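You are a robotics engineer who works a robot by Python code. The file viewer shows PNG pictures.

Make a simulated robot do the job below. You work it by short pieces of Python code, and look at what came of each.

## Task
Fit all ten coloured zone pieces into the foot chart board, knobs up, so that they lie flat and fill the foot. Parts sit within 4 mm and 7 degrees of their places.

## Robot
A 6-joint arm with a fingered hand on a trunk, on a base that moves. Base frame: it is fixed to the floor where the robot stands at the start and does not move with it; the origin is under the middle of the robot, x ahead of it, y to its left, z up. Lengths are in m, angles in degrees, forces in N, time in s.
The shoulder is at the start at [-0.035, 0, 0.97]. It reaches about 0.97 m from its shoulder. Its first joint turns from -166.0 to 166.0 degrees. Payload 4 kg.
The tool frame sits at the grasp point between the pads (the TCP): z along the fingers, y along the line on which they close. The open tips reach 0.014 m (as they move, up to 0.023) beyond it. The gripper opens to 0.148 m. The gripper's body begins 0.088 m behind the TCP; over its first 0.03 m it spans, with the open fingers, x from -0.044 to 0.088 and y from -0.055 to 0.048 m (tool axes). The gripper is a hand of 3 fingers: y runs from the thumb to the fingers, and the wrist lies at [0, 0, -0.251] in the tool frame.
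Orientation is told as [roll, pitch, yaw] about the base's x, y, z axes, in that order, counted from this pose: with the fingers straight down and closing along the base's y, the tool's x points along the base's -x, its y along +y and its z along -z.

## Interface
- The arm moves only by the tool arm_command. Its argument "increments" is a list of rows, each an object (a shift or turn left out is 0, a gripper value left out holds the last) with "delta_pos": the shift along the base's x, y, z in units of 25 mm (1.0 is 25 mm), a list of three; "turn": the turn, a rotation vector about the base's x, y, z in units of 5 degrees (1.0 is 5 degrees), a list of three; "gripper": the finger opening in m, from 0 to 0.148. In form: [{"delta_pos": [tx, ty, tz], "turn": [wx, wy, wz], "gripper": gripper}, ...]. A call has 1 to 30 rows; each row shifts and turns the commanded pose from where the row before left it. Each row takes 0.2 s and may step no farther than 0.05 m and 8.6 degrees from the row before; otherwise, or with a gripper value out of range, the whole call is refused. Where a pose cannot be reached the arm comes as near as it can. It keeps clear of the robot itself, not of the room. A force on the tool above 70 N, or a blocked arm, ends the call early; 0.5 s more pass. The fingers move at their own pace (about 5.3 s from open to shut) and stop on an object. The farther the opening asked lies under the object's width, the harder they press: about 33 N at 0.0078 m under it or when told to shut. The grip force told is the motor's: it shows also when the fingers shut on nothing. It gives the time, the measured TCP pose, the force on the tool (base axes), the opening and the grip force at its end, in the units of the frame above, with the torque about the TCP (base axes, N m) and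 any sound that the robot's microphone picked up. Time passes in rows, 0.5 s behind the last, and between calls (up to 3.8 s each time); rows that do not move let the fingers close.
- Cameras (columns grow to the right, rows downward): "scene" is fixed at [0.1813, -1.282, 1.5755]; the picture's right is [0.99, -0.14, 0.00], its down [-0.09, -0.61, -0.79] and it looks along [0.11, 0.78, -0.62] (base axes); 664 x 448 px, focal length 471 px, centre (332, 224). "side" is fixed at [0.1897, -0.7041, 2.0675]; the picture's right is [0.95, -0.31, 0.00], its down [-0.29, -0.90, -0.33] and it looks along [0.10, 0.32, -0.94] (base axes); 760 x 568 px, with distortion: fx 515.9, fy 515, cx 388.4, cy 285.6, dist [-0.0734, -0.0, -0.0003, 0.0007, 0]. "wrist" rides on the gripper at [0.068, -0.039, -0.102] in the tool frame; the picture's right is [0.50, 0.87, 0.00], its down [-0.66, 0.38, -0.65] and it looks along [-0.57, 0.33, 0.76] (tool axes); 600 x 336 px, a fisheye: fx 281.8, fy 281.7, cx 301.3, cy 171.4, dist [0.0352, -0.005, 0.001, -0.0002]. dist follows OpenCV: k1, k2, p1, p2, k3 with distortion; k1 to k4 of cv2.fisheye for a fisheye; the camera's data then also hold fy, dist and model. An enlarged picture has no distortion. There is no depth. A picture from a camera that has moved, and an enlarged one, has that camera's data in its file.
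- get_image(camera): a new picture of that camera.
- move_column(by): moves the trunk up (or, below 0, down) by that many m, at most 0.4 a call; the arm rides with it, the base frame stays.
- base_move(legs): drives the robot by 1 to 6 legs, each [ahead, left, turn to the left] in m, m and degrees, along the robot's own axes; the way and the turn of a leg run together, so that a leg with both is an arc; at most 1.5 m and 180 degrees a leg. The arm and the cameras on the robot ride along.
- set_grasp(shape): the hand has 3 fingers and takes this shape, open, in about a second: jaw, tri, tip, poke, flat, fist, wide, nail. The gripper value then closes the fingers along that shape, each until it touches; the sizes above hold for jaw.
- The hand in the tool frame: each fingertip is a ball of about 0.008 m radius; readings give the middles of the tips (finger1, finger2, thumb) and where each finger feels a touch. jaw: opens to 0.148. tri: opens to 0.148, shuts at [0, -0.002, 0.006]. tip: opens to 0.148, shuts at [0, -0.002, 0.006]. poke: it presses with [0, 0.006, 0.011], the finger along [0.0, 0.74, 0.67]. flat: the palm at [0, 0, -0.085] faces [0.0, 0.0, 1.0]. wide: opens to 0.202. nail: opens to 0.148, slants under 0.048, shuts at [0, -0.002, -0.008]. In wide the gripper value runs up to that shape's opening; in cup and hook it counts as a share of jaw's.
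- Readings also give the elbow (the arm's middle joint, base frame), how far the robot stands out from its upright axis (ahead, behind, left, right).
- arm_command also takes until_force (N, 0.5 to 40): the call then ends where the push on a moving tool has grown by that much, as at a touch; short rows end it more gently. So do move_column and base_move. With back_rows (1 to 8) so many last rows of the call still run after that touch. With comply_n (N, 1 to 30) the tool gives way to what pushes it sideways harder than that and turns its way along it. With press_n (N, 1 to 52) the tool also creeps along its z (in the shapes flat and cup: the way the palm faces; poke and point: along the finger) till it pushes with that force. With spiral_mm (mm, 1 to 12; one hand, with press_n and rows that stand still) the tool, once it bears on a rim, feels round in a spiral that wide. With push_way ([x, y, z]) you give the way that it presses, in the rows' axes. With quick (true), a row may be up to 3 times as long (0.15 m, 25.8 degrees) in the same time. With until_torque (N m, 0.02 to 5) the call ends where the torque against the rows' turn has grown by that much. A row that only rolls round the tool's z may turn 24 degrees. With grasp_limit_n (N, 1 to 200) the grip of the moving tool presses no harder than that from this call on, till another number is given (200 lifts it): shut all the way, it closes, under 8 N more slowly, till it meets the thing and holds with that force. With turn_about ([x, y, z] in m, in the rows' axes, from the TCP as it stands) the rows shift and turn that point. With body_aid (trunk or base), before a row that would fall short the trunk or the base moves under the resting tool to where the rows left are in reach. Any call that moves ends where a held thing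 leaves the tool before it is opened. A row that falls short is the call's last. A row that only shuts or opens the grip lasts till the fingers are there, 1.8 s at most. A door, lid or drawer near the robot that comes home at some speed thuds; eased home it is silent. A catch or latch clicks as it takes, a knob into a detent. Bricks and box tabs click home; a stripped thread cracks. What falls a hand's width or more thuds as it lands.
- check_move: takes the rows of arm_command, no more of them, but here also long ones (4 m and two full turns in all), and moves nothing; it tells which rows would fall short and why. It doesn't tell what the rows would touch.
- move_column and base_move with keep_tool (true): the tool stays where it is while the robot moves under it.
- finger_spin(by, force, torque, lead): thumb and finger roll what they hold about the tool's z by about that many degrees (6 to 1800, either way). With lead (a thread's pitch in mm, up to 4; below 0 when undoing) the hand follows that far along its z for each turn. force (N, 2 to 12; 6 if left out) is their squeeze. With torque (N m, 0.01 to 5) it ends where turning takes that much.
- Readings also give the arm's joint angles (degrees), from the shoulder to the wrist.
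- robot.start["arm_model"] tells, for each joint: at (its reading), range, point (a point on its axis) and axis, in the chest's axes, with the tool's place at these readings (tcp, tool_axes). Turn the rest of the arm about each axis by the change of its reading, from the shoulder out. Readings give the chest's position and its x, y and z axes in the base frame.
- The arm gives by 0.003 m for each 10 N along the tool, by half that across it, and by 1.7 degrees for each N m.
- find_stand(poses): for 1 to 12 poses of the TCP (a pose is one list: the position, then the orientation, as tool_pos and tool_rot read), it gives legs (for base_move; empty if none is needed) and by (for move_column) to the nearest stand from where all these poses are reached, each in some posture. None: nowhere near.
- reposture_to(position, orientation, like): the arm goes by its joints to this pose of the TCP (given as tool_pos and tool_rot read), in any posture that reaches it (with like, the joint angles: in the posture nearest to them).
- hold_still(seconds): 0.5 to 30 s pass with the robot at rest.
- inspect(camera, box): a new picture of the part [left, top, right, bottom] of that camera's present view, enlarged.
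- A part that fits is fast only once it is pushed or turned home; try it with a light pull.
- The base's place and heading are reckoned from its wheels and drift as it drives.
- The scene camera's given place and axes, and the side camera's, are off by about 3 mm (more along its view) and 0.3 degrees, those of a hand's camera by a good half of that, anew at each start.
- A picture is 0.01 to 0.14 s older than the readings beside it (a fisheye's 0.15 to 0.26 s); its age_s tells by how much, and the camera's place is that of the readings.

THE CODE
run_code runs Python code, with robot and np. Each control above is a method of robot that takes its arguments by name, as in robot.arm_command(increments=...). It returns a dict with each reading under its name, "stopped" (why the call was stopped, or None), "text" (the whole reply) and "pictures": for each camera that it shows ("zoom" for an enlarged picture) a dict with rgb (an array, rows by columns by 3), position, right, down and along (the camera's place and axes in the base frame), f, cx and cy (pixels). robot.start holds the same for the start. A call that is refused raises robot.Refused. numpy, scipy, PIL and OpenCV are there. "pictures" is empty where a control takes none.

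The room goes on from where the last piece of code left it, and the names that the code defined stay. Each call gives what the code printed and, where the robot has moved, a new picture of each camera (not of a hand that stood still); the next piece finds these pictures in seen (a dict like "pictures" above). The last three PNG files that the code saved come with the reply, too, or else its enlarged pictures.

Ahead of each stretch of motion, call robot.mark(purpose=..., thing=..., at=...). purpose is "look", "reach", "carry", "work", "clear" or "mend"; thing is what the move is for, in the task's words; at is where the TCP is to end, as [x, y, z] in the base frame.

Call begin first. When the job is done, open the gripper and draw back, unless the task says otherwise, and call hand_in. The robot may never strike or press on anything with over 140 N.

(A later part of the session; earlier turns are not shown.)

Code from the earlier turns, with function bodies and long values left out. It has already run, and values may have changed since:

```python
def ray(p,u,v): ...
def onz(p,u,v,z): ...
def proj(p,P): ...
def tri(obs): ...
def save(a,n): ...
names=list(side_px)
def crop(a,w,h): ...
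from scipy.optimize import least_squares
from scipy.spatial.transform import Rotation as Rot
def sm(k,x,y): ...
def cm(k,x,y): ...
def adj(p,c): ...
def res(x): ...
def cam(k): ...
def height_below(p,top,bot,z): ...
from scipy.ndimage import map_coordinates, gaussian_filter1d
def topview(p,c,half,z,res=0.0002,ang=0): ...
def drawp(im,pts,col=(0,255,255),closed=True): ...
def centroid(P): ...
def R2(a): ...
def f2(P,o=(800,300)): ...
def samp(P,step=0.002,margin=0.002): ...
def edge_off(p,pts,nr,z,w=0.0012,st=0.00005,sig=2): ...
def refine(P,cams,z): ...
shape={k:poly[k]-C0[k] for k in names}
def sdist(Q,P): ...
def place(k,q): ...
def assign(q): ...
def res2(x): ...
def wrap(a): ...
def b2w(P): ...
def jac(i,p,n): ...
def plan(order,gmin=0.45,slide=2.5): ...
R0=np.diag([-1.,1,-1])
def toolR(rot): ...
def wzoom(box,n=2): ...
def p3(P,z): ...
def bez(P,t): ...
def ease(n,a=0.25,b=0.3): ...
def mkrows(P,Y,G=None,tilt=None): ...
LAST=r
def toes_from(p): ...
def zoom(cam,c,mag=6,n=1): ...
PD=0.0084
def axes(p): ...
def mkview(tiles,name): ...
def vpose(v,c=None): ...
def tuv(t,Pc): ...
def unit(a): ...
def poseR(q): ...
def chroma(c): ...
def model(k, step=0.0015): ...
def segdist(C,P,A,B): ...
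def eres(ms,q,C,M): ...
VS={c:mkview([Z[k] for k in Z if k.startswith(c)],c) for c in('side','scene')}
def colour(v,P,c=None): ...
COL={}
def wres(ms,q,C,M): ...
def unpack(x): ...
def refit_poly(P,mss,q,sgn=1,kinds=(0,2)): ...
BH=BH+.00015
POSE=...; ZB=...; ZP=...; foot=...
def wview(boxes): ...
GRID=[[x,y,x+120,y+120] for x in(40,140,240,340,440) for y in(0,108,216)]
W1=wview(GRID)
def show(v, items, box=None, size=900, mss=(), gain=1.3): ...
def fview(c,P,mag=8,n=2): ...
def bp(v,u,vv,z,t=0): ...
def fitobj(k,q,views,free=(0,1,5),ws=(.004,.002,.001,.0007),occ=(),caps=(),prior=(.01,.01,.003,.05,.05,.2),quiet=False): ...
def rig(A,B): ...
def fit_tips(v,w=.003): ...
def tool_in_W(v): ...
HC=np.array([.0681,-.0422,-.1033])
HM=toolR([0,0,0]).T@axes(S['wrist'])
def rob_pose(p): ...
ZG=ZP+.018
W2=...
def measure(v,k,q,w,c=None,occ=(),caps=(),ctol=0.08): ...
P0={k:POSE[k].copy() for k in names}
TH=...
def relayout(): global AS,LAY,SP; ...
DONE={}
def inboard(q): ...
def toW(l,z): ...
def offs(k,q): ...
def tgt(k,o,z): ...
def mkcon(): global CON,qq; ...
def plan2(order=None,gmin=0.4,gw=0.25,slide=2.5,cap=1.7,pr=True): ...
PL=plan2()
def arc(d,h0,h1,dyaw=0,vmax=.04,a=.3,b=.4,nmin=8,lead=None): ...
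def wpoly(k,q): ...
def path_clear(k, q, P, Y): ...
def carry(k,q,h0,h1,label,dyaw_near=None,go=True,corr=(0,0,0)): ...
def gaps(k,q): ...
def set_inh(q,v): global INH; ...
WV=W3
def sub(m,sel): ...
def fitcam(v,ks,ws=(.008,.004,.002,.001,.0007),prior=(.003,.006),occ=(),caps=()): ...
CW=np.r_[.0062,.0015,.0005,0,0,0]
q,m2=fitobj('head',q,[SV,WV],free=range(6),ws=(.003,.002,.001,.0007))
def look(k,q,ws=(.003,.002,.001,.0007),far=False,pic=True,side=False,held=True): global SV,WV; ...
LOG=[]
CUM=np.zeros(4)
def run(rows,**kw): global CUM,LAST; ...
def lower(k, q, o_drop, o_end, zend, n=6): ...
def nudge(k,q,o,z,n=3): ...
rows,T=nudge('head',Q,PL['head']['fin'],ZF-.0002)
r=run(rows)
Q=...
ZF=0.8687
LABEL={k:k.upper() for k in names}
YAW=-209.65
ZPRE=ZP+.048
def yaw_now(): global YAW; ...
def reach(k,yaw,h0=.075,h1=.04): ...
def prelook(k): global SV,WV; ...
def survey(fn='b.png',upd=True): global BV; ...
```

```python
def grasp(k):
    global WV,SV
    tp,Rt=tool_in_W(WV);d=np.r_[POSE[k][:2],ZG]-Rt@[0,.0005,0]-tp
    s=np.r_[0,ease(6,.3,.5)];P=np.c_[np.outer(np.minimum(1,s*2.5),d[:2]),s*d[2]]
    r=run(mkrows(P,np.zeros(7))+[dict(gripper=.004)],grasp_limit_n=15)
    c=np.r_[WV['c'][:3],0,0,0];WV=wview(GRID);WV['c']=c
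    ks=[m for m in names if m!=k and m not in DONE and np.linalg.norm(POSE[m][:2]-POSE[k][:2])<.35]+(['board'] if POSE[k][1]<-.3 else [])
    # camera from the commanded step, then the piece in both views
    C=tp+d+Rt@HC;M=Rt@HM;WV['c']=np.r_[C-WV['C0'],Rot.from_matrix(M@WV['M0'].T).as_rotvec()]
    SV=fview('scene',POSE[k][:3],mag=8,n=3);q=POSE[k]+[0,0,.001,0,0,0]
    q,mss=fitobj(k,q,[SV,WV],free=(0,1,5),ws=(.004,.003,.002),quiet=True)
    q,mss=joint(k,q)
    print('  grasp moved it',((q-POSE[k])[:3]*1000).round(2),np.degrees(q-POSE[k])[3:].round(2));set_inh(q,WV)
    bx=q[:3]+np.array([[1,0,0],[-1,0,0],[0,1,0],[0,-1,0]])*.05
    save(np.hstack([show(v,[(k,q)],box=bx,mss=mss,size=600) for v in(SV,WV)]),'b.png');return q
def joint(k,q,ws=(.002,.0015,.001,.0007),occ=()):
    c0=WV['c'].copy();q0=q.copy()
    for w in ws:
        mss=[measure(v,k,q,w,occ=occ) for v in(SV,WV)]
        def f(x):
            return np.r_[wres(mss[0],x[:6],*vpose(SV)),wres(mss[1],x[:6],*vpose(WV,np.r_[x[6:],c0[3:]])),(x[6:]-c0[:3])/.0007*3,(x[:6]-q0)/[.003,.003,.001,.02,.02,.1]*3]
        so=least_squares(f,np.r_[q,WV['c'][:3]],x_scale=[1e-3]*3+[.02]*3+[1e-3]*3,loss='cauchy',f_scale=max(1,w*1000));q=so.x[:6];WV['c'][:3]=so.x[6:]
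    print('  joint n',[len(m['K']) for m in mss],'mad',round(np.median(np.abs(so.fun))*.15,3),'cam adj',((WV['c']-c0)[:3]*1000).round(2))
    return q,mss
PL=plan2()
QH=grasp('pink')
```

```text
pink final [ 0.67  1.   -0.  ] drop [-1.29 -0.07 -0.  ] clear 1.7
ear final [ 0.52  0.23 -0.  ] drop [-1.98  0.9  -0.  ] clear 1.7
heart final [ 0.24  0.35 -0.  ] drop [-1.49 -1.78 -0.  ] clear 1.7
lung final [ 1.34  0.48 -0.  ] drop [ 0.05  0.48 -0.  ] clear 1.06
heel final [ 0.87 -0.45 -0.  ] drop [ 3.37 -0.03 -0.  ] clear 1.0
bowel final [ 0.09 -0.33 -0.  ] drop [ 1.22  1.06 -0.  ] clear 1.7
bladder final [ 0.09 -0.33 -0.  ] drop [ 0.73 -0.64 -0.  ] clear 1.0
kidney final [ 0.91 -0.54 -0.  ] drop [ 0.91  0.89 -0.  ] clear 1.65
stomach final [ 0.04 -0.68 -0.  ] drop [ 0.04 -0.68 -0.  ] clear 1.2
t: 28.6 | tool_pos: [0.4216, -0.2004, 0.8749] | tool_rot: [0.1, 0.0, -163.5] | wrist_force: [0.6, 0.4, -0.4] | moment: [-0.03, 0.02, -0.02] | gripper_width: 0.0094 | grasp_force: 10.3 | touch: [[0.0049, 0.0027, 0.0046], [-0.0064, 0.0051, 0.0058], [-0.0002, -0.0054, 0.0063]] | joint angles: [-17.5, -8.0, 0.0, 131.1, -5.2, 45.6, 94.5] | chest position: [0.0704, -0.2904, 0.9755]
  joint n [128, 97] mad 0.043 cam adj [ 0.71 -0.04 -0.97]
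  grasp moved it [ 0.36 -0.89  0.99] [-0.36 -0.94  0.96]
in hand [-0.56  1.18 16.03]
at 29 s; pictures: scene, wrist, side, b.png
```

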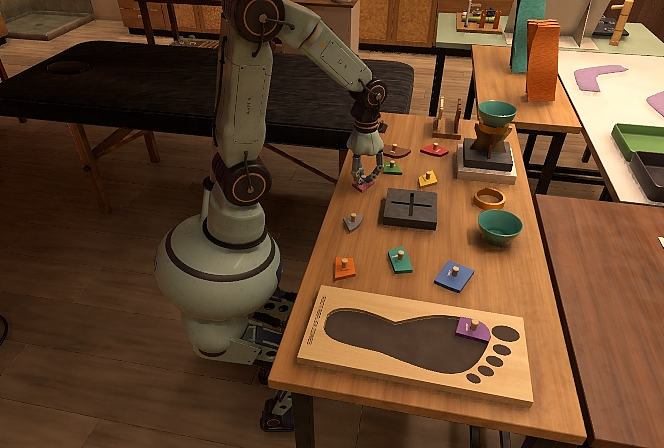

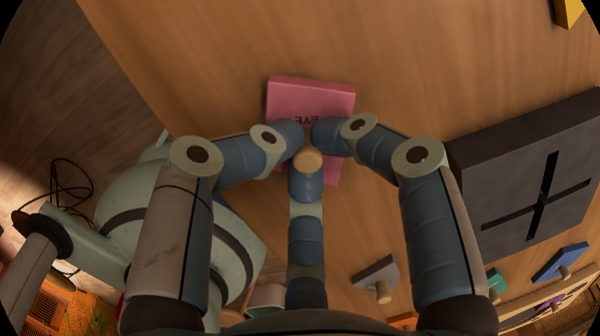

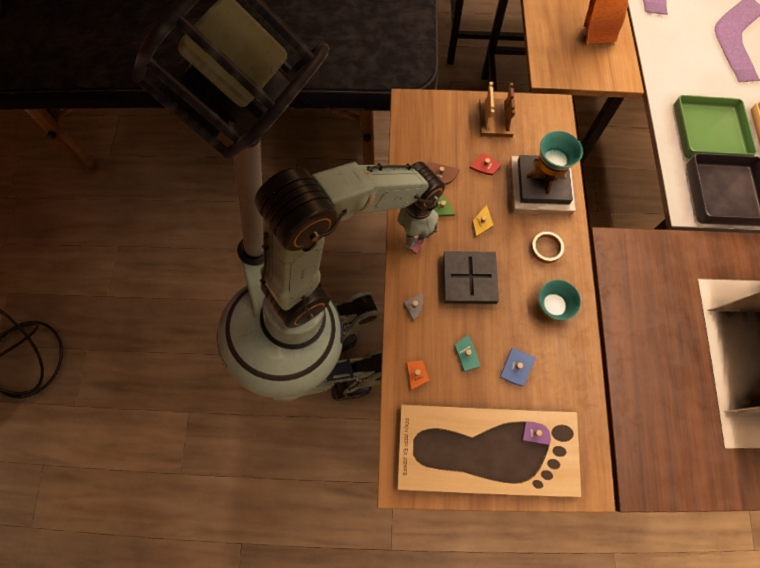

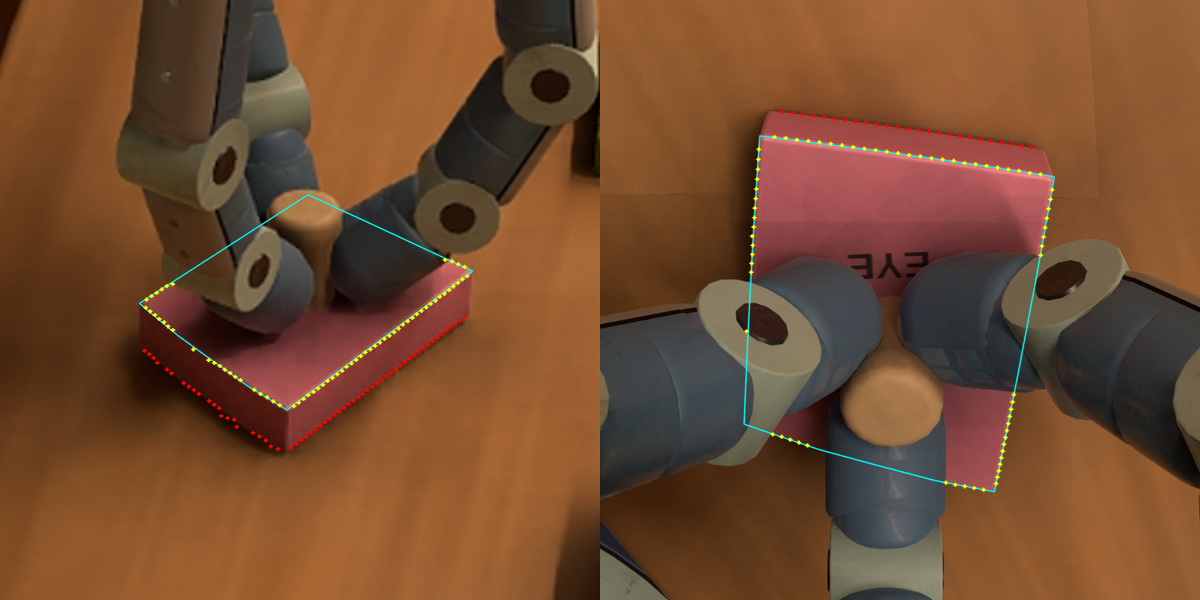

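```python
CW=np.r_[.007,.0015,.0008,0,0,0]
T=carry('pink',QH,.09,.055,'EYE',corr=(-.0007,.0007,0))
if T is not None: Q=look('pink',T,far=True)
```

```text
carry [ 0.0806 -0.5783  0.0246] 109.5 30 {'block': 33, 'bladder': 69, 'bladder knob': 50, 'lung': 68, 'board': 6, 'head': 4, 'head knob': 11}
t: 34.9 | tool_pos: [0.5014, -0.7788, 0.9001] | tool_rot: [-0.2, -0.1, -54.0] | wrist_force: [-0.3, 0.3, -1.1] | moment: [-0.02, 0.01, -0.01] | gripper_width: 0.0093 | grasp_force: 10.4 | touch: [[0.005, 0.0026, 0.0053], [-0.0062, 0.0041, 0.0051], [-0.0007, -0.0052, 0.0055]] | joint angles: [54.3, 37.0, 0.0, 61.9, 9.8, 74.2, -92.1] | chest position: [0.0705, -0.2904, 0.9755]
cam wrist [ 3.27 -3.51  2.93] [0.02 0.19 0.18] n 380 mad 0.033
pink [ 0.5084 -0.7804  0.8846] [  3.44  -1.3  110.04] n [47, 57] mad [0.03, 0.06] sd [0.2  0.11 0.28] [1.06 0.54 0.27]
  vs carried-along guess [-0.11 -0.55 -0.42] [ 2.63 -1.77 -0.54]  tool [ 0.5073 -0.78    0.9011] [ -0.4    0.06 -53.7 ]
  vs aim [1.07 0.03 2.05] -0.37
  offset from nominal [-0.3   0.33 -0.37] over floor 15.9 gaps {'wall': 0.75, 'head': 1.19}
at 35 s; pictures: scene, wrist, side, a.png
```

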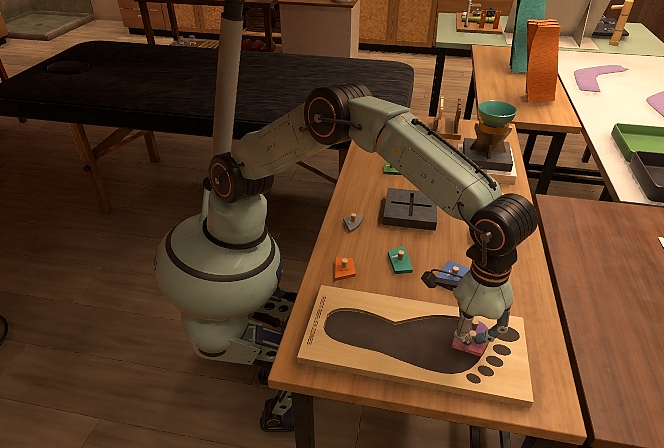

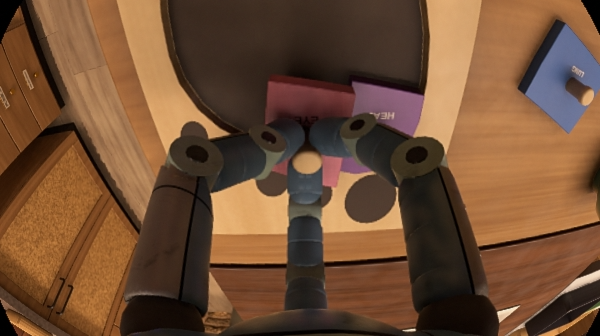

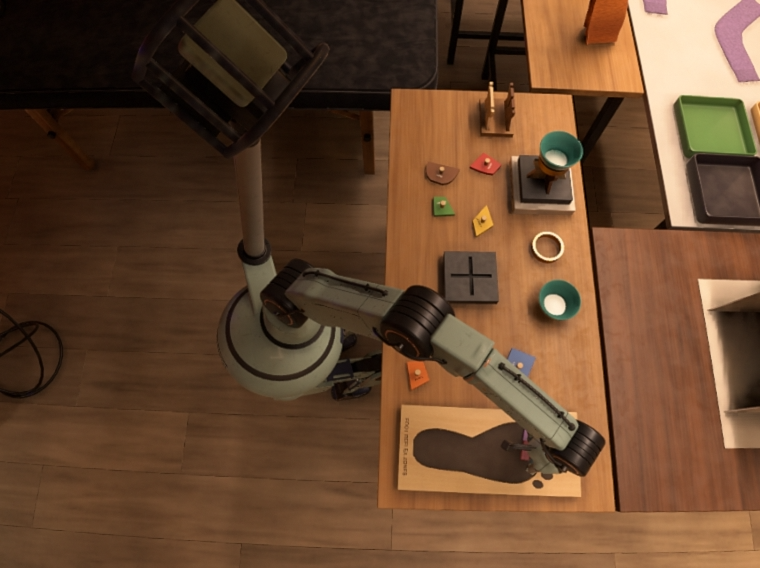

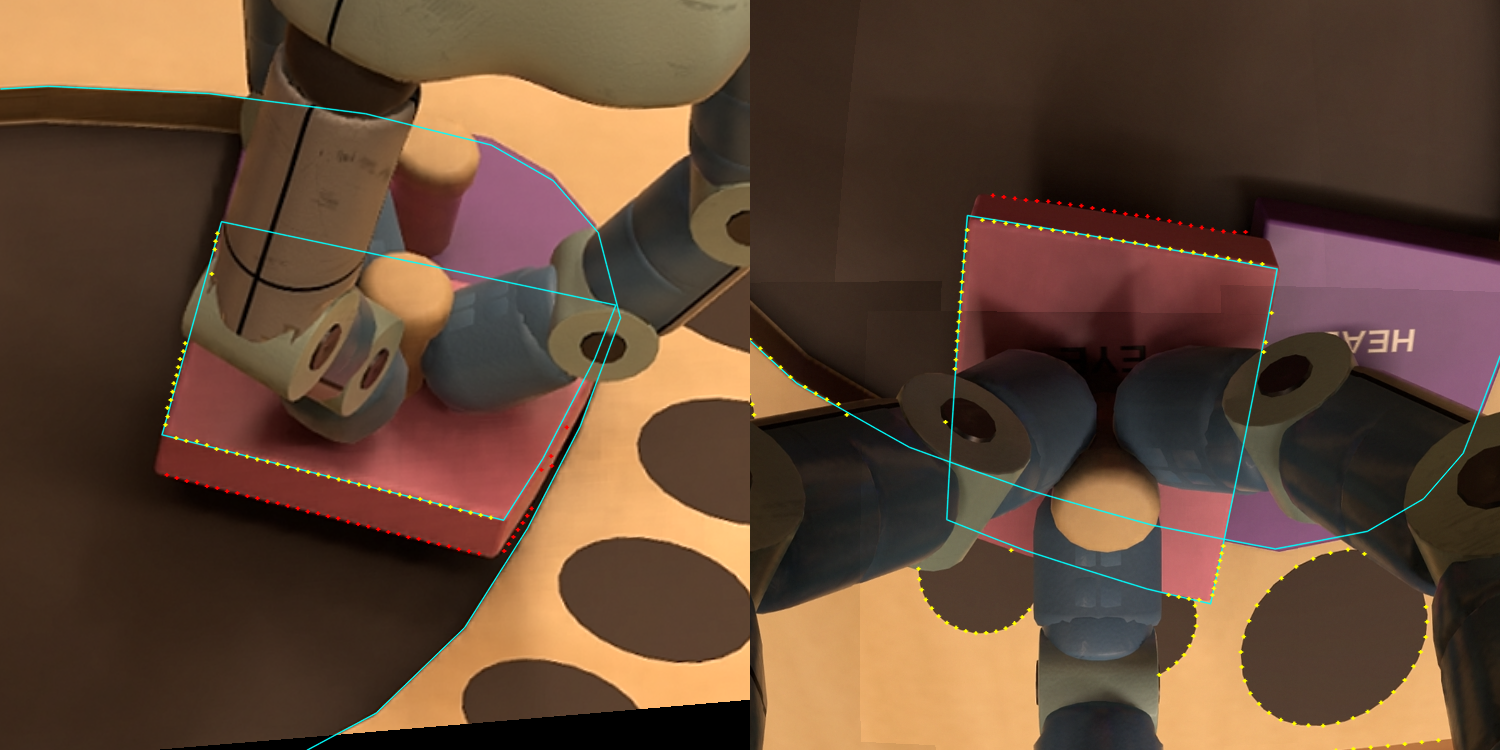

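```python
def carried():
    tp,Rt=tool_in_W(WV);Rp=Rt@INH[1];return np.r_[tp+Rt@INH[0],-Rp[1,2],Rp[0,2],np.arctan2(Rp[1,0],Rp[0,0])]
qg=carried();print(qg[:3],np.degrees(qg[3:]))
occ=[(m,POSE[m]) for m in DONE]+[('board',POSE['board'])]
for v in(SV,WV):
    m=measure(v,'pink',qg,.0015,occ=occ);_,_,idx=samp(shape['pink'],.0015,.002);idx=np.r_[idx,idx][m['i']]
    print(v['name'],[(int(e),int(t),int(((idx==e)&(m['K']==t)).sum()),round(float(np.median(m['s'][(idx==e)&(m['K']==t)]))*1000,2)) for e in np.unique(idx) for t in(0,1,2) if((idx==e)&(m['K']==t)).any()])
fitobj('pink',qg,[WV],ws=(.0015,.001,.0007));q1,m1=fitobj('pink',qg,[SV],ws=(.0015,.001,.0007))
b,mb=fitobj('board',POSE['board'],[SV],ws=(.001,.0007),occ=occ);print(((b-POSE['board'])[:2]*1000))
fitobj('head',POSE['head'],[WV],ws=(.001,.0007),occ=occ);print(POSE['head'])
bx=qg[:3]+np.array([[1,0,0],[-1,0,0],[0,1,0],[0,-1,0]])*.04
save(np.hstack([show(v,[('pink',qg)],box=bx,mss=m1,size=900) for v in(SV,WV)]),'a.png')
```

```text
[ 0.5085 -0.7798  0.885 ] [  0.8102   0.4772 110.5782]
scene [(0, 0, 16, 0.14), (2, 1, 1, 1.87), (3, 1, 10, 1.18), (4, 1, 7, 1.52), (5, 1, 31, 0.98), (5, 2, 27, 1.45)]
wrist [(0, 1, 24, 0.01), (0, 2, 25, 0.1), (1, 0, 10, -0.53), (2, 0, 5, 0.74), (4, 0, 5, 0.41), (5, 0, 19, 0.23)]
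pink [ 0.5084 -0.7802  0.885 ] [  0.81   0.48 110.  ] n [60] mad [0.06] sd [0.18 0.14 0.  ] [0.   0.   0.29]
pink [ 0.5077 -0.7811  0.885 ] [  0.81   0.48 109.79] n [46] mad [0.11] sd [0.19 0.22 0.  ] [0.   0.   0.54]
board [ 0.4162 -0.7457  0.867 ] [  0.     0.   -20.74] n [168] mad [0.05] sd [0.16 0.23 0.  ] [0.   0.   0.11]
[0.1874 0.1066]
head [ 0.5305 -0.7445  0.8687] [  0.     0.   -34.06] n [56] mad [0.03] sd [0.14 0.2  0.  ] [0.   0.   0.63]
[ 0.5303 -0.7443  0.8687  0.      0.     -0.5953]
at 35 s; pictures: a.png
```

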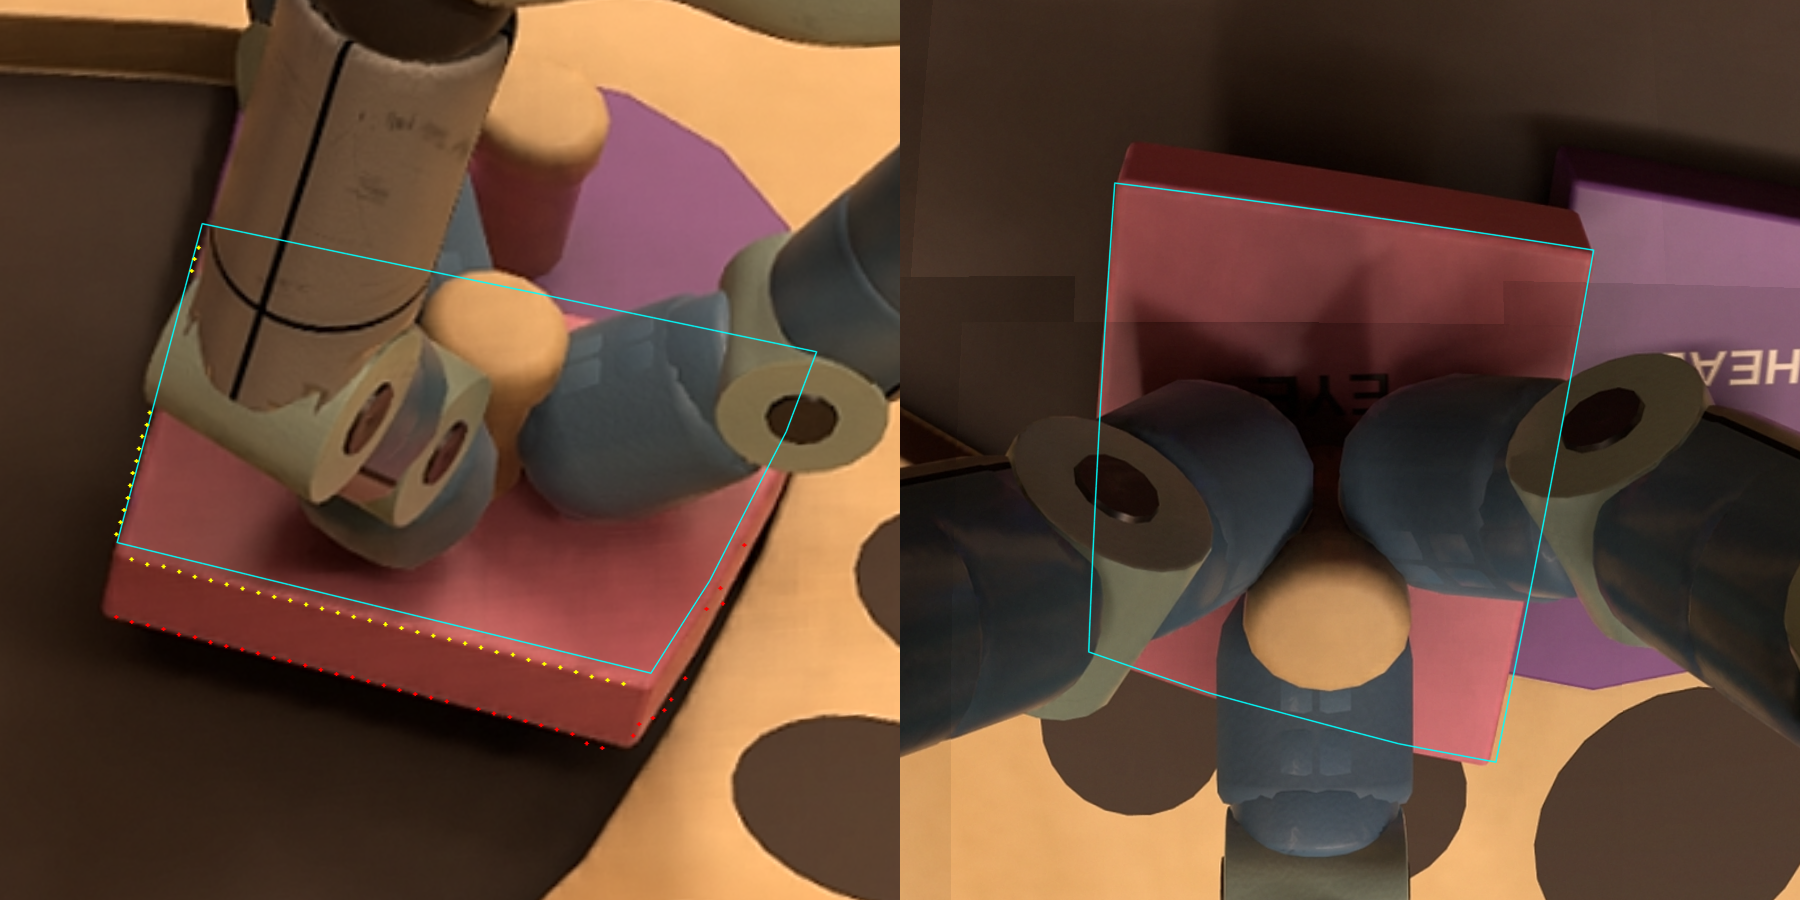

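```python
KN=dict(R=.0053,r=.002,h=.018);KOFF={k:np.zeros(2) for k in names}
KW=np.array([1,.6,.3,.6,.6,1.,1.]);KB=np.array([0,0,.1,0,0,0,KN['r']*1000])
def measure_knob(v,k,q,w):
    C,M=vpose(v);u=np.linspace(0,2*np.pi,48,endpoint=False);Nl=np.c_[np.cos(u),np.sin(u),0*u];Pl=Nl*KN['R']+np.r_[KOFF[k],KN['h']]
    R=poseR(q);P=Pl@R.T+q[:3];N=Nl@R.T;d=unit(P-C);m=unit(np.cross(d,np.cross(R[:,2],N)));m*=np.sign((m*N).sum(1))[:,None];face=-(d*N).sum(1)
    st=.00005;s=np.arange(-w-.001,w+.001,st);o=12;out=[]
    for i in np.where(face<.1)[0]:
        Pc=(P[i]+np.outer(KN['r']+s,m[i])-C)@M
        for t in sorted(v['tiles'],key=lambda t:-t['f']):
            uv=tuv(t,Pc);H,W=t['rgb'].shape[:2]
            if uv.min()>2 and uv[:,0].max()<W-3 and uv[:,1].max()<H-3:
                pr=gaussian_filter1d(np.stack([map_coordinates(t['rgb'][...,ch],[uv[:,1],uv[:,0]],order=1) for ch in range(3)],-1),2,axis=0)
                ch=chroma(pr);ci,co=np.roll(ch,o,0),np.roll(ch,-o,0);g=np.linalg.norm(np.gradient(ch,axis=0),axis=1)
                sc=g*(np.linalg.norm(ci-[.475,.33,.195],axis=1)<.06)*(np.linalg.norm(ci-co,axis=1)>.07)*(g>=np.roll(g,1))*(g>=np.roll(g,-1));sc[:20]=0;sc[-20:]=0
                j=sc.argmax()
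                if sc[j]>0:
                    e=np.linalg.lstsq(np.array([pr[j-o],pr[j+o]]).T,pr[j-o:j+o+1].T,rcond=None)[0];e=.5-e[0];z=np.where((e[:-1]<0)&(e[1:]>=0))[0]
                    if len(z): z=z[np.abs(z-o).argmin()];out.append((i,s[j-o+z]+st*e[z]/(e[z]-e[z+1])))
                break
    i=np.array([a for a,_ in out],int);ss=np.array([b for _,b in out])
    return dict(v=v,k=k,Pl=Pl[i],Nl=Nl[i],K=np.full(len(i),6),dc=unit((P[i]+m[i]*(KN['r']+ss)[:,None]-C)@M),s=ss,i=i,face=face[i])
for it in range(3):
    data=[(measure_knob(VS[c],k,P0[k],.0015 if it==0 else .0008),P0[k]) for k in names for c in VS]
    qh=np.array([0.7071,-0.614,ZP,0,0,np.radians(2.9)])
    for v in(W1,W2):
        q_,_=fitobj('head',qh,[v],ws=(.001,.0007),quiet=True);data+=[(measure_knob(v,'head',q_,.0015 if it==0 else .0008),q_)]*2
    def f(x):
        r=[]
        for m,q in data:
            if len(m['K']): r.append((eres(dict(m,Pl=m['Nl']*x[0]+[0,0,x[2]]),q,*vpose(m['v']))-x[1]*1000)/.15)
        return np.concatenate(r+[[(x[1]-.002)/.001]])
    so=least_squares(f,[KN['R'],KN['r'],KN['h']],x_scale=1e-3,loss='soft_l1');KN=dict(zip('Rrh',so.x));KB[6]=KN['r']*1000;print(KN,len(so.fun),np.median(np.abs(so.fun))*.15)
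print([(m['k'],m['v']['name'],len(m['K']),round(float(np.median(m['s']))*1000,2)) for m,q in data if len(m['K'])])
_measure=measure
def measure(v,k,q,w,**kw):
    m=_measure(v,k,q,w,**kw)
    if k=='board': return m
    m=sub(m,~((m['K']==1)&(m['face']<.25)))
    n=measure_knob(v,k,q,w)
    return {a:(np.concatenate([x,n[a]]) if isinstance(x,np.ndarray) else x) for a,x in m.items()} if len(n['K']) else m
q,mss=fitobj('pink',qg,[SV,WV],free=range(6),ws=(.003,.002,.001,.0007),occ=occ,prior=(.003,.003,.002,.02,.02,.1))
print(offs('pink',q),gaps('pink',q))
save(np.hstack([show(v,[('pink',q)],box=bx,mss=mss,size=900) for v in(SV,WV)]),'a.png')
```

```text
{'R': np.float64(0.004940668215030056), 'r': np.float64(0.0019651775546829747), 'h': np.float64(0.018316695609617573)} 558 0.07965032113982362
{'R': np.float64(0.0050421476765532035), 'r': np.float64(0.0018539618133765266), 'h': np.float64(0.018381928221426796)} 559 0.07715108542562987
{'R': np.float64(0.005044438344519478), 'r': np.float64(0.0018532316310197416), 'h': np.float64(0.018380823232494497)} 556 0.07642704631508969
[('heel', 'scene', 18, -0.05), ('heart', 'side', 27, 0.11), ('heart', 'scene', 3, -0.04), ('kidney', 'side', 27, 0.07), ('kidney', 'scene', 19, 0.05), ('stomach', 'side', 28, -0.31), ('stomach', 'scene', 13, -0.15), ('pink', 'side', 27, -0.05), ('pink', 'scene', 16, 0.04), ('ear', 'side', 29, 0.04), ('ear', 'scene', 20, 0.04), ('bowel', 'side', 33, -0.14), ('bowel', 'scene', 26, -0.01), ('bladder', 'side', 30, -0.06), ('bladder', 'scene', 26, -0.05), ('lung', 'side', 30, 0.05), ('lung', 'scene', 26, 0.01), ('head', 'side', 29, 0.08), ('head', 'scene', 8, -0.03), ('head', 'wrist', 33, 0.06), ('head', 'wrist', 33, 0.06), ('head', 'wrist', 27, 0.04), ('head', 'wrist', 27, 0.04)]
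pink [ 0.5086 -0.7803  0.8842] [  2.38   0.19 110.34] n [71, 74] mad [0.06, 0.07] sd [0.19 0.15 0.32] [0.93 0.78 0.35]
[-0.1759  0.4754 -0.0647] {'wall': 0.79, 'head': 1.01}
at 35 s; pictures: a.png
```

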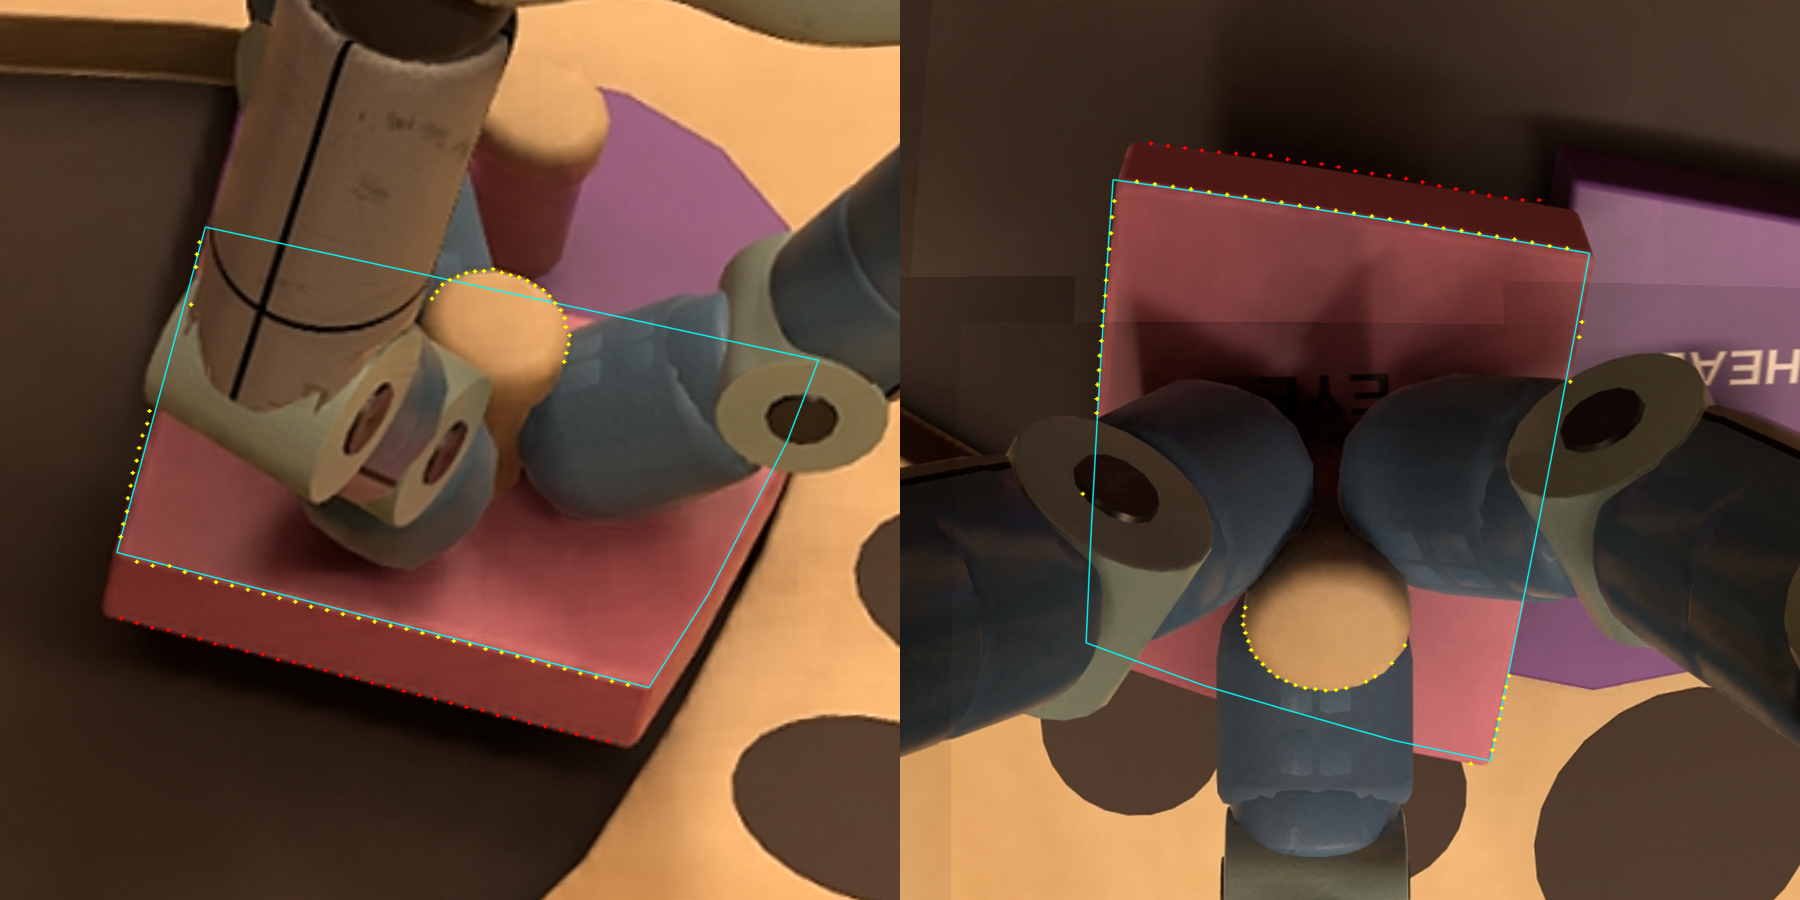

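```python
def resid(k,q,w=.0015):
    for v in(SV,WV):
        m=_measure(v,k,q,w,occ=occ);_,_,idx=samp(shape[k],.0015,.002);idx=np.r_[idx,idx][m['i']]
        n=measure_knob(v,k,q,w)
        print(' ',v['name'],[(int(e),int(t),int(((idx==e)&(m['K']==t)).sum()),round(float(np.median(m['s'][(idx==e)&(m['K']==t)]))*1000,2)) for e in np.unique(idx) for t in(0,1,2) if((idx==e)&(m['K']==t)).any()],'knob',(n['s'][::3]*1000).round(2))
resid('pink',q)
for kw2,pr in((.3,.02),(.3,.1),(.02,.1)):
    KW[2]=kw2
    q2,mss=fitobj('pink',qg,[SV,WV],free=range(6),ws=(.003,.003,.002),occ=occ,prior=(.003,.003,.003,pr,pr,.1));resid('pink',q2)
KW[2]=.3
v2=fview('scene',q[:3],mag=9,n=4)
save(np.hstack([show(v2,[],box=bx,size=900),show(v2,[('pink',q2)],box=bx,size=900)]),'a.png')
save(np.hstack([show(WV,[],box=bx,size=900,gain=2),show(WV,[('pink',q2)],box=bx,mss=mss,size=900,gain=2)]),'b.png')
```

```text
scene [(0, 1, 17, 0.45), (2, 1, 2, 1.57), (3, 1, 10, 0.84), (4, 1, 7, 1.12), (5, 1, 32, 0.09), (5, 2, 32, 0.3)] knob [ 0.05  0.02  0.12  0.09  0.07 -0.01  0.54  0.06]
  wrist [(0, 1, 24, -0.07), (0, 2, 25, 0.1), (1, 0, 10, 0.05), (2, 0, 4, 0.95), (4, 0, 4, 1.05), (5, 0, 19, 0.07)] knob [-0.63 -0.47 -0.16  0.13  0.33  0.5   0.65  0.74  0.77]
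pink [ 0.5087 -0.7805  0.8843] [  1.49  -0.32 110.05] n [71, 89] mad [0.1, 0.15] sd [0.17 0.14 0.22] [0.8  0.61 0.35]
  scene [(0, 0, 16, 0.55), (2, 1, 2, 1.12), (3, 1, 12, 0.52), (4, 1, 7, 0.88), (5, 1, 31, 0.1), (5, 2, 32, 0.4)] knob [-0.06 -0.2   0.04 -0.07 -0.05 -0.1  -0.16 -0.06]
  wrist [(0, 1, 24, 0.09), (0, 2, 25, 0.15), (1, 0, 10, 0.2), (2, 0, 4, 0.44), (4, 0, 4, 0.54), (5, 0, 19, 0.07)] knob [-0.54 -0.39 -0.12  0.13  0.3   0.46  0.59  0.67  0.67]
pink [ 0.5087 -0.7804  0.8843] [  1.82  -0.45 110.04] n [71, 89] mad [0.08, 0.14] sd [0.17 0.13 0.23] [0.81 0.55 0.31]
  scene [(0, 0, 15, 0.51), (2, 1, 2, 1.05), (3, 1, 12, 0.63), (4, 1, 7, 0.95), (5, 1, 31, 0.1), (5, 2, 32, 0.35)] knob [-0.06 -0.21  0.06 -0.04 -0.   -0.08 -0.14 -0.05]
  wrist [(0, 1, 24, 0.06), (0, 2, 25, 0.15), (1, 0, 10, 0.16), (2, 0, 4, 0.37), (4, 0, 4, 0.6), (5, 0, 18, 0.06)] knob [-0.65 -0.49 -0.2   0.08  0.28  0.46  0.62  0.73  0.78]
pink [ 0.5087 -0.7804  0.8843] [  1.47  -0.37 110.05] n [71, 89] mad [0.05, 0.13] sd [0.17 0.13 0.23] [0.83 0.6  0.32]
  scene [(0, 0, 16, 0.53), (2, 1, 2, 1.12), (3, 1, 12, 0.54), (4, 1, 7, 0.9), (5, 1, 31, 0.14), (5, 2, 32, 0.43)] knob [-0.11 -0.24  0.12  0.07 -0.03 -0.1  -0.16 -0.09]
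  wrist [(0, 1, 24, 0.1), (0, 2, 25, 0.15), (1, 0, 10, 0.16), (2, 0, 4, 0.4), (4, 0, 4, 0.5), (5, 0, 19, 0.08)] knob [-0.53 -0.38 -0.12  0.11  0.29  0.43  0.56  0.64  0.65]
at 35 s; pictures: a.png, b.png
```

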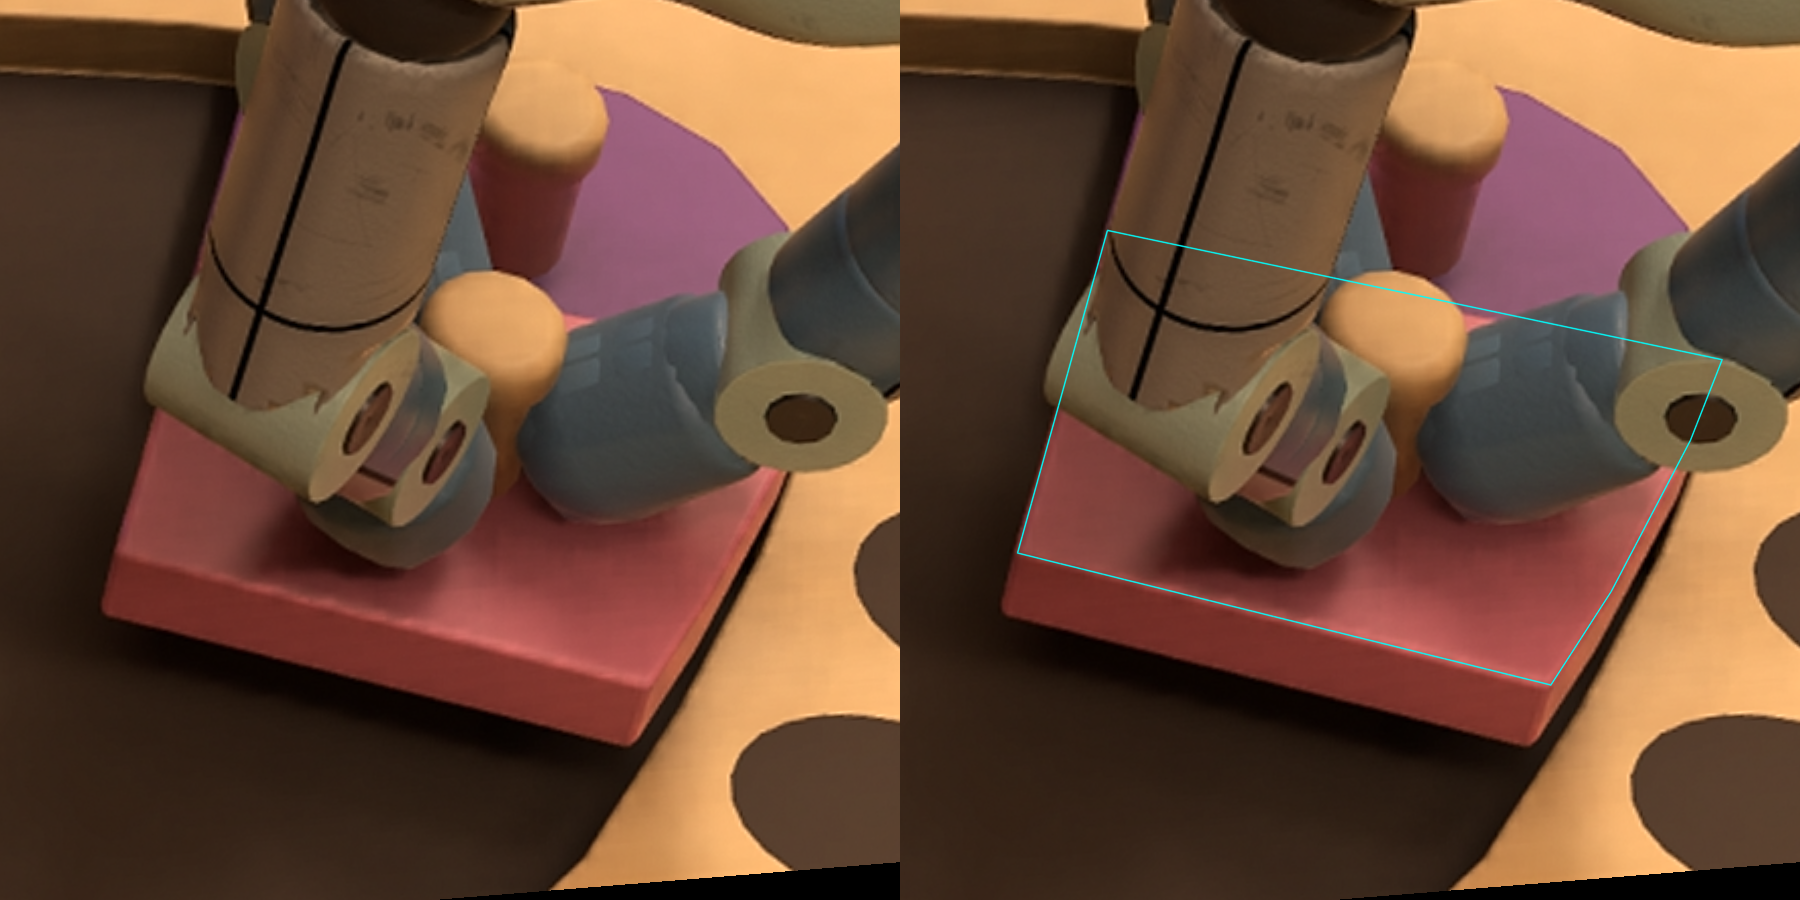

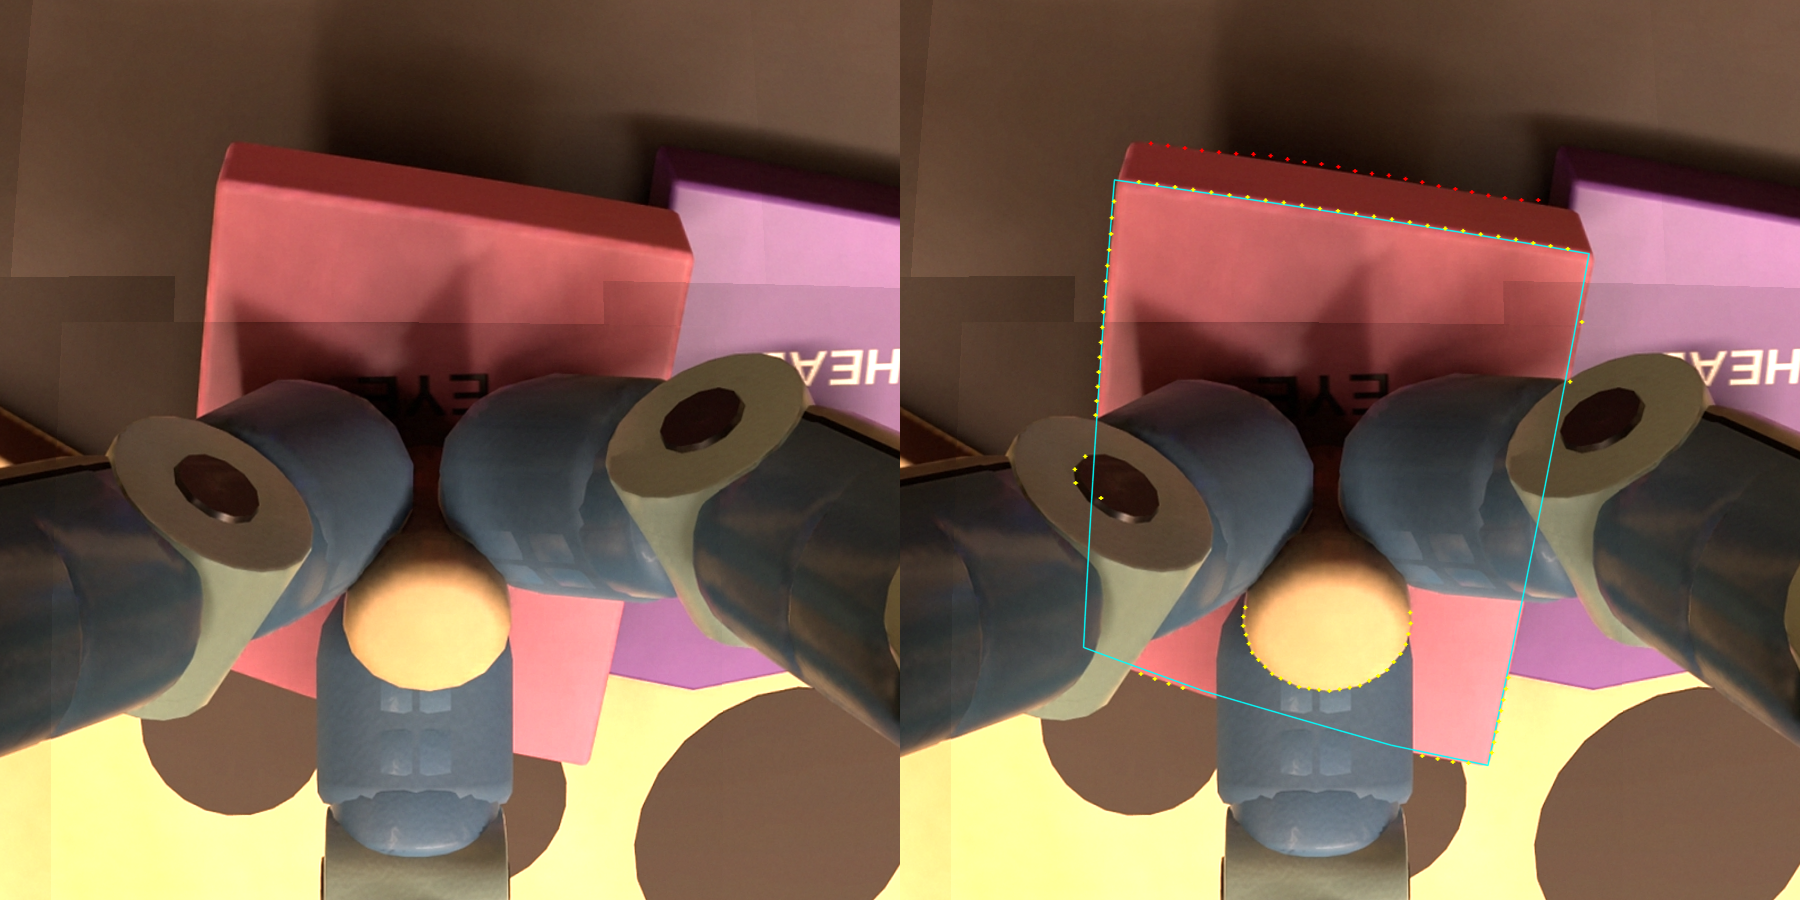

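```python
def _measure(v,k,q,w,c=None,occ=(),caps=(),ctol=0.08):
    C,M=vpose(v,c);Pl,Nl,K=model(k);R=poseR(q);P=Pl@R.T+q[:3];N=Nl@R.T;up=R[:,2]
    d=unit(P-C);T=np.cross(up,N);m=unit(np.cross(d,T));m*=np.sign((m*N).sum(1))[:,None]
    face=-(d*N).sum(1);K=K.copy();ok=np.ones(len(P),bool)
    if k!='board':
        ok&=~((K==1)&(face<=0));near=(K==0)&(face>0);ok&=~(near&(face<0.25));K[near]=2
        ok&=segdist(C,P,q[:3]+up*.004,q[:3]+up*.017)>0.009
    for A,B,rad in list(caps)+v.get('caps',[]): ok&=segdist(C,P,A,B)>rad
    for kk,qo in occ:
        if kk==k: continue
        for zz in(qo[2],qo[2]-TH):
            X=C+d*((zz-C[2])/d[:,2])[:,None];L=(X[:,:2]-qo[:2])@R2(qo[5])
            if kk=='board':
                if zz==qo[2]: ok&=~((sdist(L,foot)>-.001)&(np.abs(L)<BH).all(1)&(P[:,2]<zz-.001))
            else: ok&=~((sdist(L,shape[kk])<(0.0015 if k=='board' else 0.0003))&(P[:,2]<zz-(-.001 if k=='board' else .001)))
        if kk!='board': ok&=segdist(C,P,qo[:3]+[0,0,.004],qo[:3]+[0,0,.017])>0.009
    pad=0.0011;st=0.00005;s=np.arange(-w-pad,w+pad+1e-9,st);npad=int(round(pad/st))
    Pc=(P[:,None]+m[:,None]*s[None,:,None]-C)@M
    best=np.full(len(P),1.0);ti=np.full(len(P),-1)
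    for i,t in enumerate(v['tiles']):
        uv=tuv(t,Pc[:,[0,-1]]);H,W=t['rgb'].shape[:2]
        mg=np.minimum(np.minimum(uv[...,0],W-1-uv[...,0]),np.minimum(uv[...,1],H-1-uv[...,1])).min(1)
        sc=np.where((mg>6)&(Pc[:,0,2]>0),t['f']+np.minimum(mg,30),0);ti[sc>best]=i;best=np.maximum(best,sc)
    ok&=ti>=0;pr=np.zeros((len(P),len(s),3));Tc=T@M
    for i,t in enumerate(v['tiles']):
        sel=ok&(ti==i)
        if sel.any():
            for o in(-.0004,0,.0004):
                uv=tuv(t,Pc[sel]+o*Tc[sel][:,None])
                pr[sel]+=np.stack([map_coordinates(t['rgb'][...,ch],[uv[...,1],uv[...,0]],order=1,mode='nearest') for ch in range(3)],-1)/3
    sg=2.5;sm_=gaussian_filter1d(pr,sg,axis=1);gv=gaussian_filter1d(pr,sg,axis=1,order=1)/st/1000;g=np.linalg.norm(gv,axis=-1)
    o=int(round(.0006/st));ins=np.roll(sm_,o,1);outs=np.roll(sm_,-o,1);col=COL[v['name']][k]
    ci=np.linalg.norm(chroma(ins)-col,axis=-1);co=np.linalg.norm(chroma(outs)-col,axis=-1)
    if k=='board': G=g/10;sc=G*(ci<ctol)*(ins.sum(-1)>outs.sum(-1)*1.08)
    else:
        gc=np.linalg.norm(np.gradient(chroma(sm_+12),axis=1),axis=-1)/st/1000;gi=gv.sum(-1)/(sm_.sum(-1)+60)
        sil=np.hypot(gc/.04,gi/(.3 if k in('heel','ear') else 1.2))
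        G=np.where(K[:,None]==2,np.maximum(-gv.sum(-1),0)/25,sil)
        sc=G*np.where(K[:,None]==2,(ci<ctol*1.5)&(co<ctol*2.5),(ci<np.where(K==1,ctol*2.5,ctol*1.5)[:,None]))
        if k not in('heel','ear'):
            hue=unit(col-np.array([.47,.32,.21]));sc*=(K[:,None]==2)|(((chroma(ins)-chroma(outs))*hue).sum(-1)>.02)|((ci<ctol)&(co>ci+.04))
    sc=np.minimum(sc,3+.2*sc)*np.exp(-(s/w)**2*.3);sc[:,:npad]=0;sc[:,-npad:]=0
    sc*=(G>=np.roll(G,1,1))&(G>=np.roll(G,-1,1))
    j=sc.argmax(1);ar=np.arange(len(P));ok&=sc[ar,j]>1
    j=np.clip(j,npad,len(s)-npad-1);ss=s[j].copy()
    if k!='board':
        for i in np.where(ok&(K!=2))[0]:
            e=gv[i,j[i]-8:j[i]+9]@(outs[i,j[i]]-ins[i,j[i]]);z=e.argmax()
            if 0<z<16: ss[i]=s[j[i]-8+z]
            else: ok[i]=False
    dc=unit((P+m*ss[:,None]-C)@M)
    return dict(v=v,k=k,Pl=Pl[ok],Nl=Nl[ok],K=K[ok],dc=dc[ok],s=ss[ok],i=ar[ok],face=face[ok])
def setcaps():
    tp,Rt=tool_in_W(WV);caps=[]
    for t in np.array(WV['r']['fingertips']):
        u=np.r_[unit(t[:2]),0];a=t+u*.0015;b=t+u*.016+[0,0,-.012];c=t+u*.036+[0,0,-.033];e=u*.038+[0,0,-.088]
        caps+=[(tp+Rt@x,tp+Rt@y,r) for x,y,r in((a,b,.0085),(b,c,.0095),(c,e,.011))]
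    WV['caps']=caps;SV['caps']=caps
def joint2(k,q,ks,occ,ws=(.003,.002,.0015,.001),pr=(.003,.003,.002,.03,.03,.1)):
    c0=WV['c'].copy();q0=q.copy();setcaps()
    for w in ws:
        mss=[measure(v,k,q,w,occ=occ) for v in(SV,WV)];st=[]
        for m_ in ks:
            m=measure(WV,m_,POSE[m_],.001,occ=occ+[(k,q)])
            if m_=='board': m=sub(m,(m['K']!=3)|(m['face']<-.02)|(m['face']>.3))
            if len(m['K']): st.append(m)
        cs=vpose(SV)
        def f(x):
            cw=vpose(WV,x[6:])
            return np.concatenate([wres(mss[0],x[:6],*cs),wres(mss[1],x[:6],*cw)]+[wres(m,POSE[m['k']],*cw)*(1 if m['k']=='board' else .6 if m['k'] in DONE else .3) for m in st]+[(x[6:]-c0)/np.r_[[.003]*3,[.005]*3]*3,(x[:6]-q0)/pr*3])
        xs=[1e-3]*3+[.02]*3+[1e-3]*3+[.005]*3
        so=least_squares(f,np.r_[q,WV['c']],x_scale=xs,loss='soft_l1',f_scale=2)
        so=least_squares(f,so.x,x_scale=xs,loss='cauchy',f_scale=2.5);q=so.x[:6];WV['c']=so.x[6:]
    sd=np.sqrt(np.diag(np.linalg.pinv(so.jac.T@so.jac)))*3
    print(' ',k,q[:3],np.degrees(q[3:]).round(2),'n',[len(m['K']) for m in mss],'p80',[round(float(np.percentile(np.abs(eres(m,q,*vpose(m['v']))-KB[m['K']]),80)),2) for m in mss],'cam adj',((WV['c']-c0)[:3]*1000).round(2),'sd',(sd[:3]*1000).round(2),np.degrees(sd[3:6]).round(2))
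    return q,mss+st
q,mss=joint2('pink',qg,['board','head','lung'],occ);resid('pink',q);print(offs('pink',q),gaps('pink',q))
save(np.hstack([show(v,[('pink',q)],box=bx,mss=mss,size=900) for v in(SV,WV)]),'a.png')
save(crop(show(WV,[(k,POSE[k]) for k in['board','lung']],size=1500,mss=mss),1500,1500),'b.png')
```

```text
pink [ 0.5088 -0.7805  0.8842] [  1.1   -0.28 110.02] n [82, 120] p80 [0.34, 0.25] cam adj [-0.51 -0.5  -0.2 ] sd [0.17 0.11 0.19] [0.45 0.35 0.24]
  scene [(0, 0, 2, 0.3), (1, 0, 1, -0.65), (2, 1, 2, 0.68), (3, 1, 7, 0.35), (4, 1, 4, 0.25), (5, 1, 26, 0.13), (5, 2, 32, 0.45)] knob [-0.05 -0.16  0.04 -0.01 -0.07 -0.13 -0.16 -0.07]
  wrist [(0, 1, 24, 0.15), (0, 2, 25, 0.35), (1, 0, 21, 0.1), (2, 0, 4, 0.1), (4, 0, 5, 0.2), (5, 0, 14, 0.1)] knob [-0.14 -0.15 -0.05  0.04  0.11  0.18  0.25  0.28  0.31]
[ 0.1161  0.3814 -0.385 ] {'wall': 0.38, 'head': 1.09}
at 35 s; pictures: a.png, b.png
```

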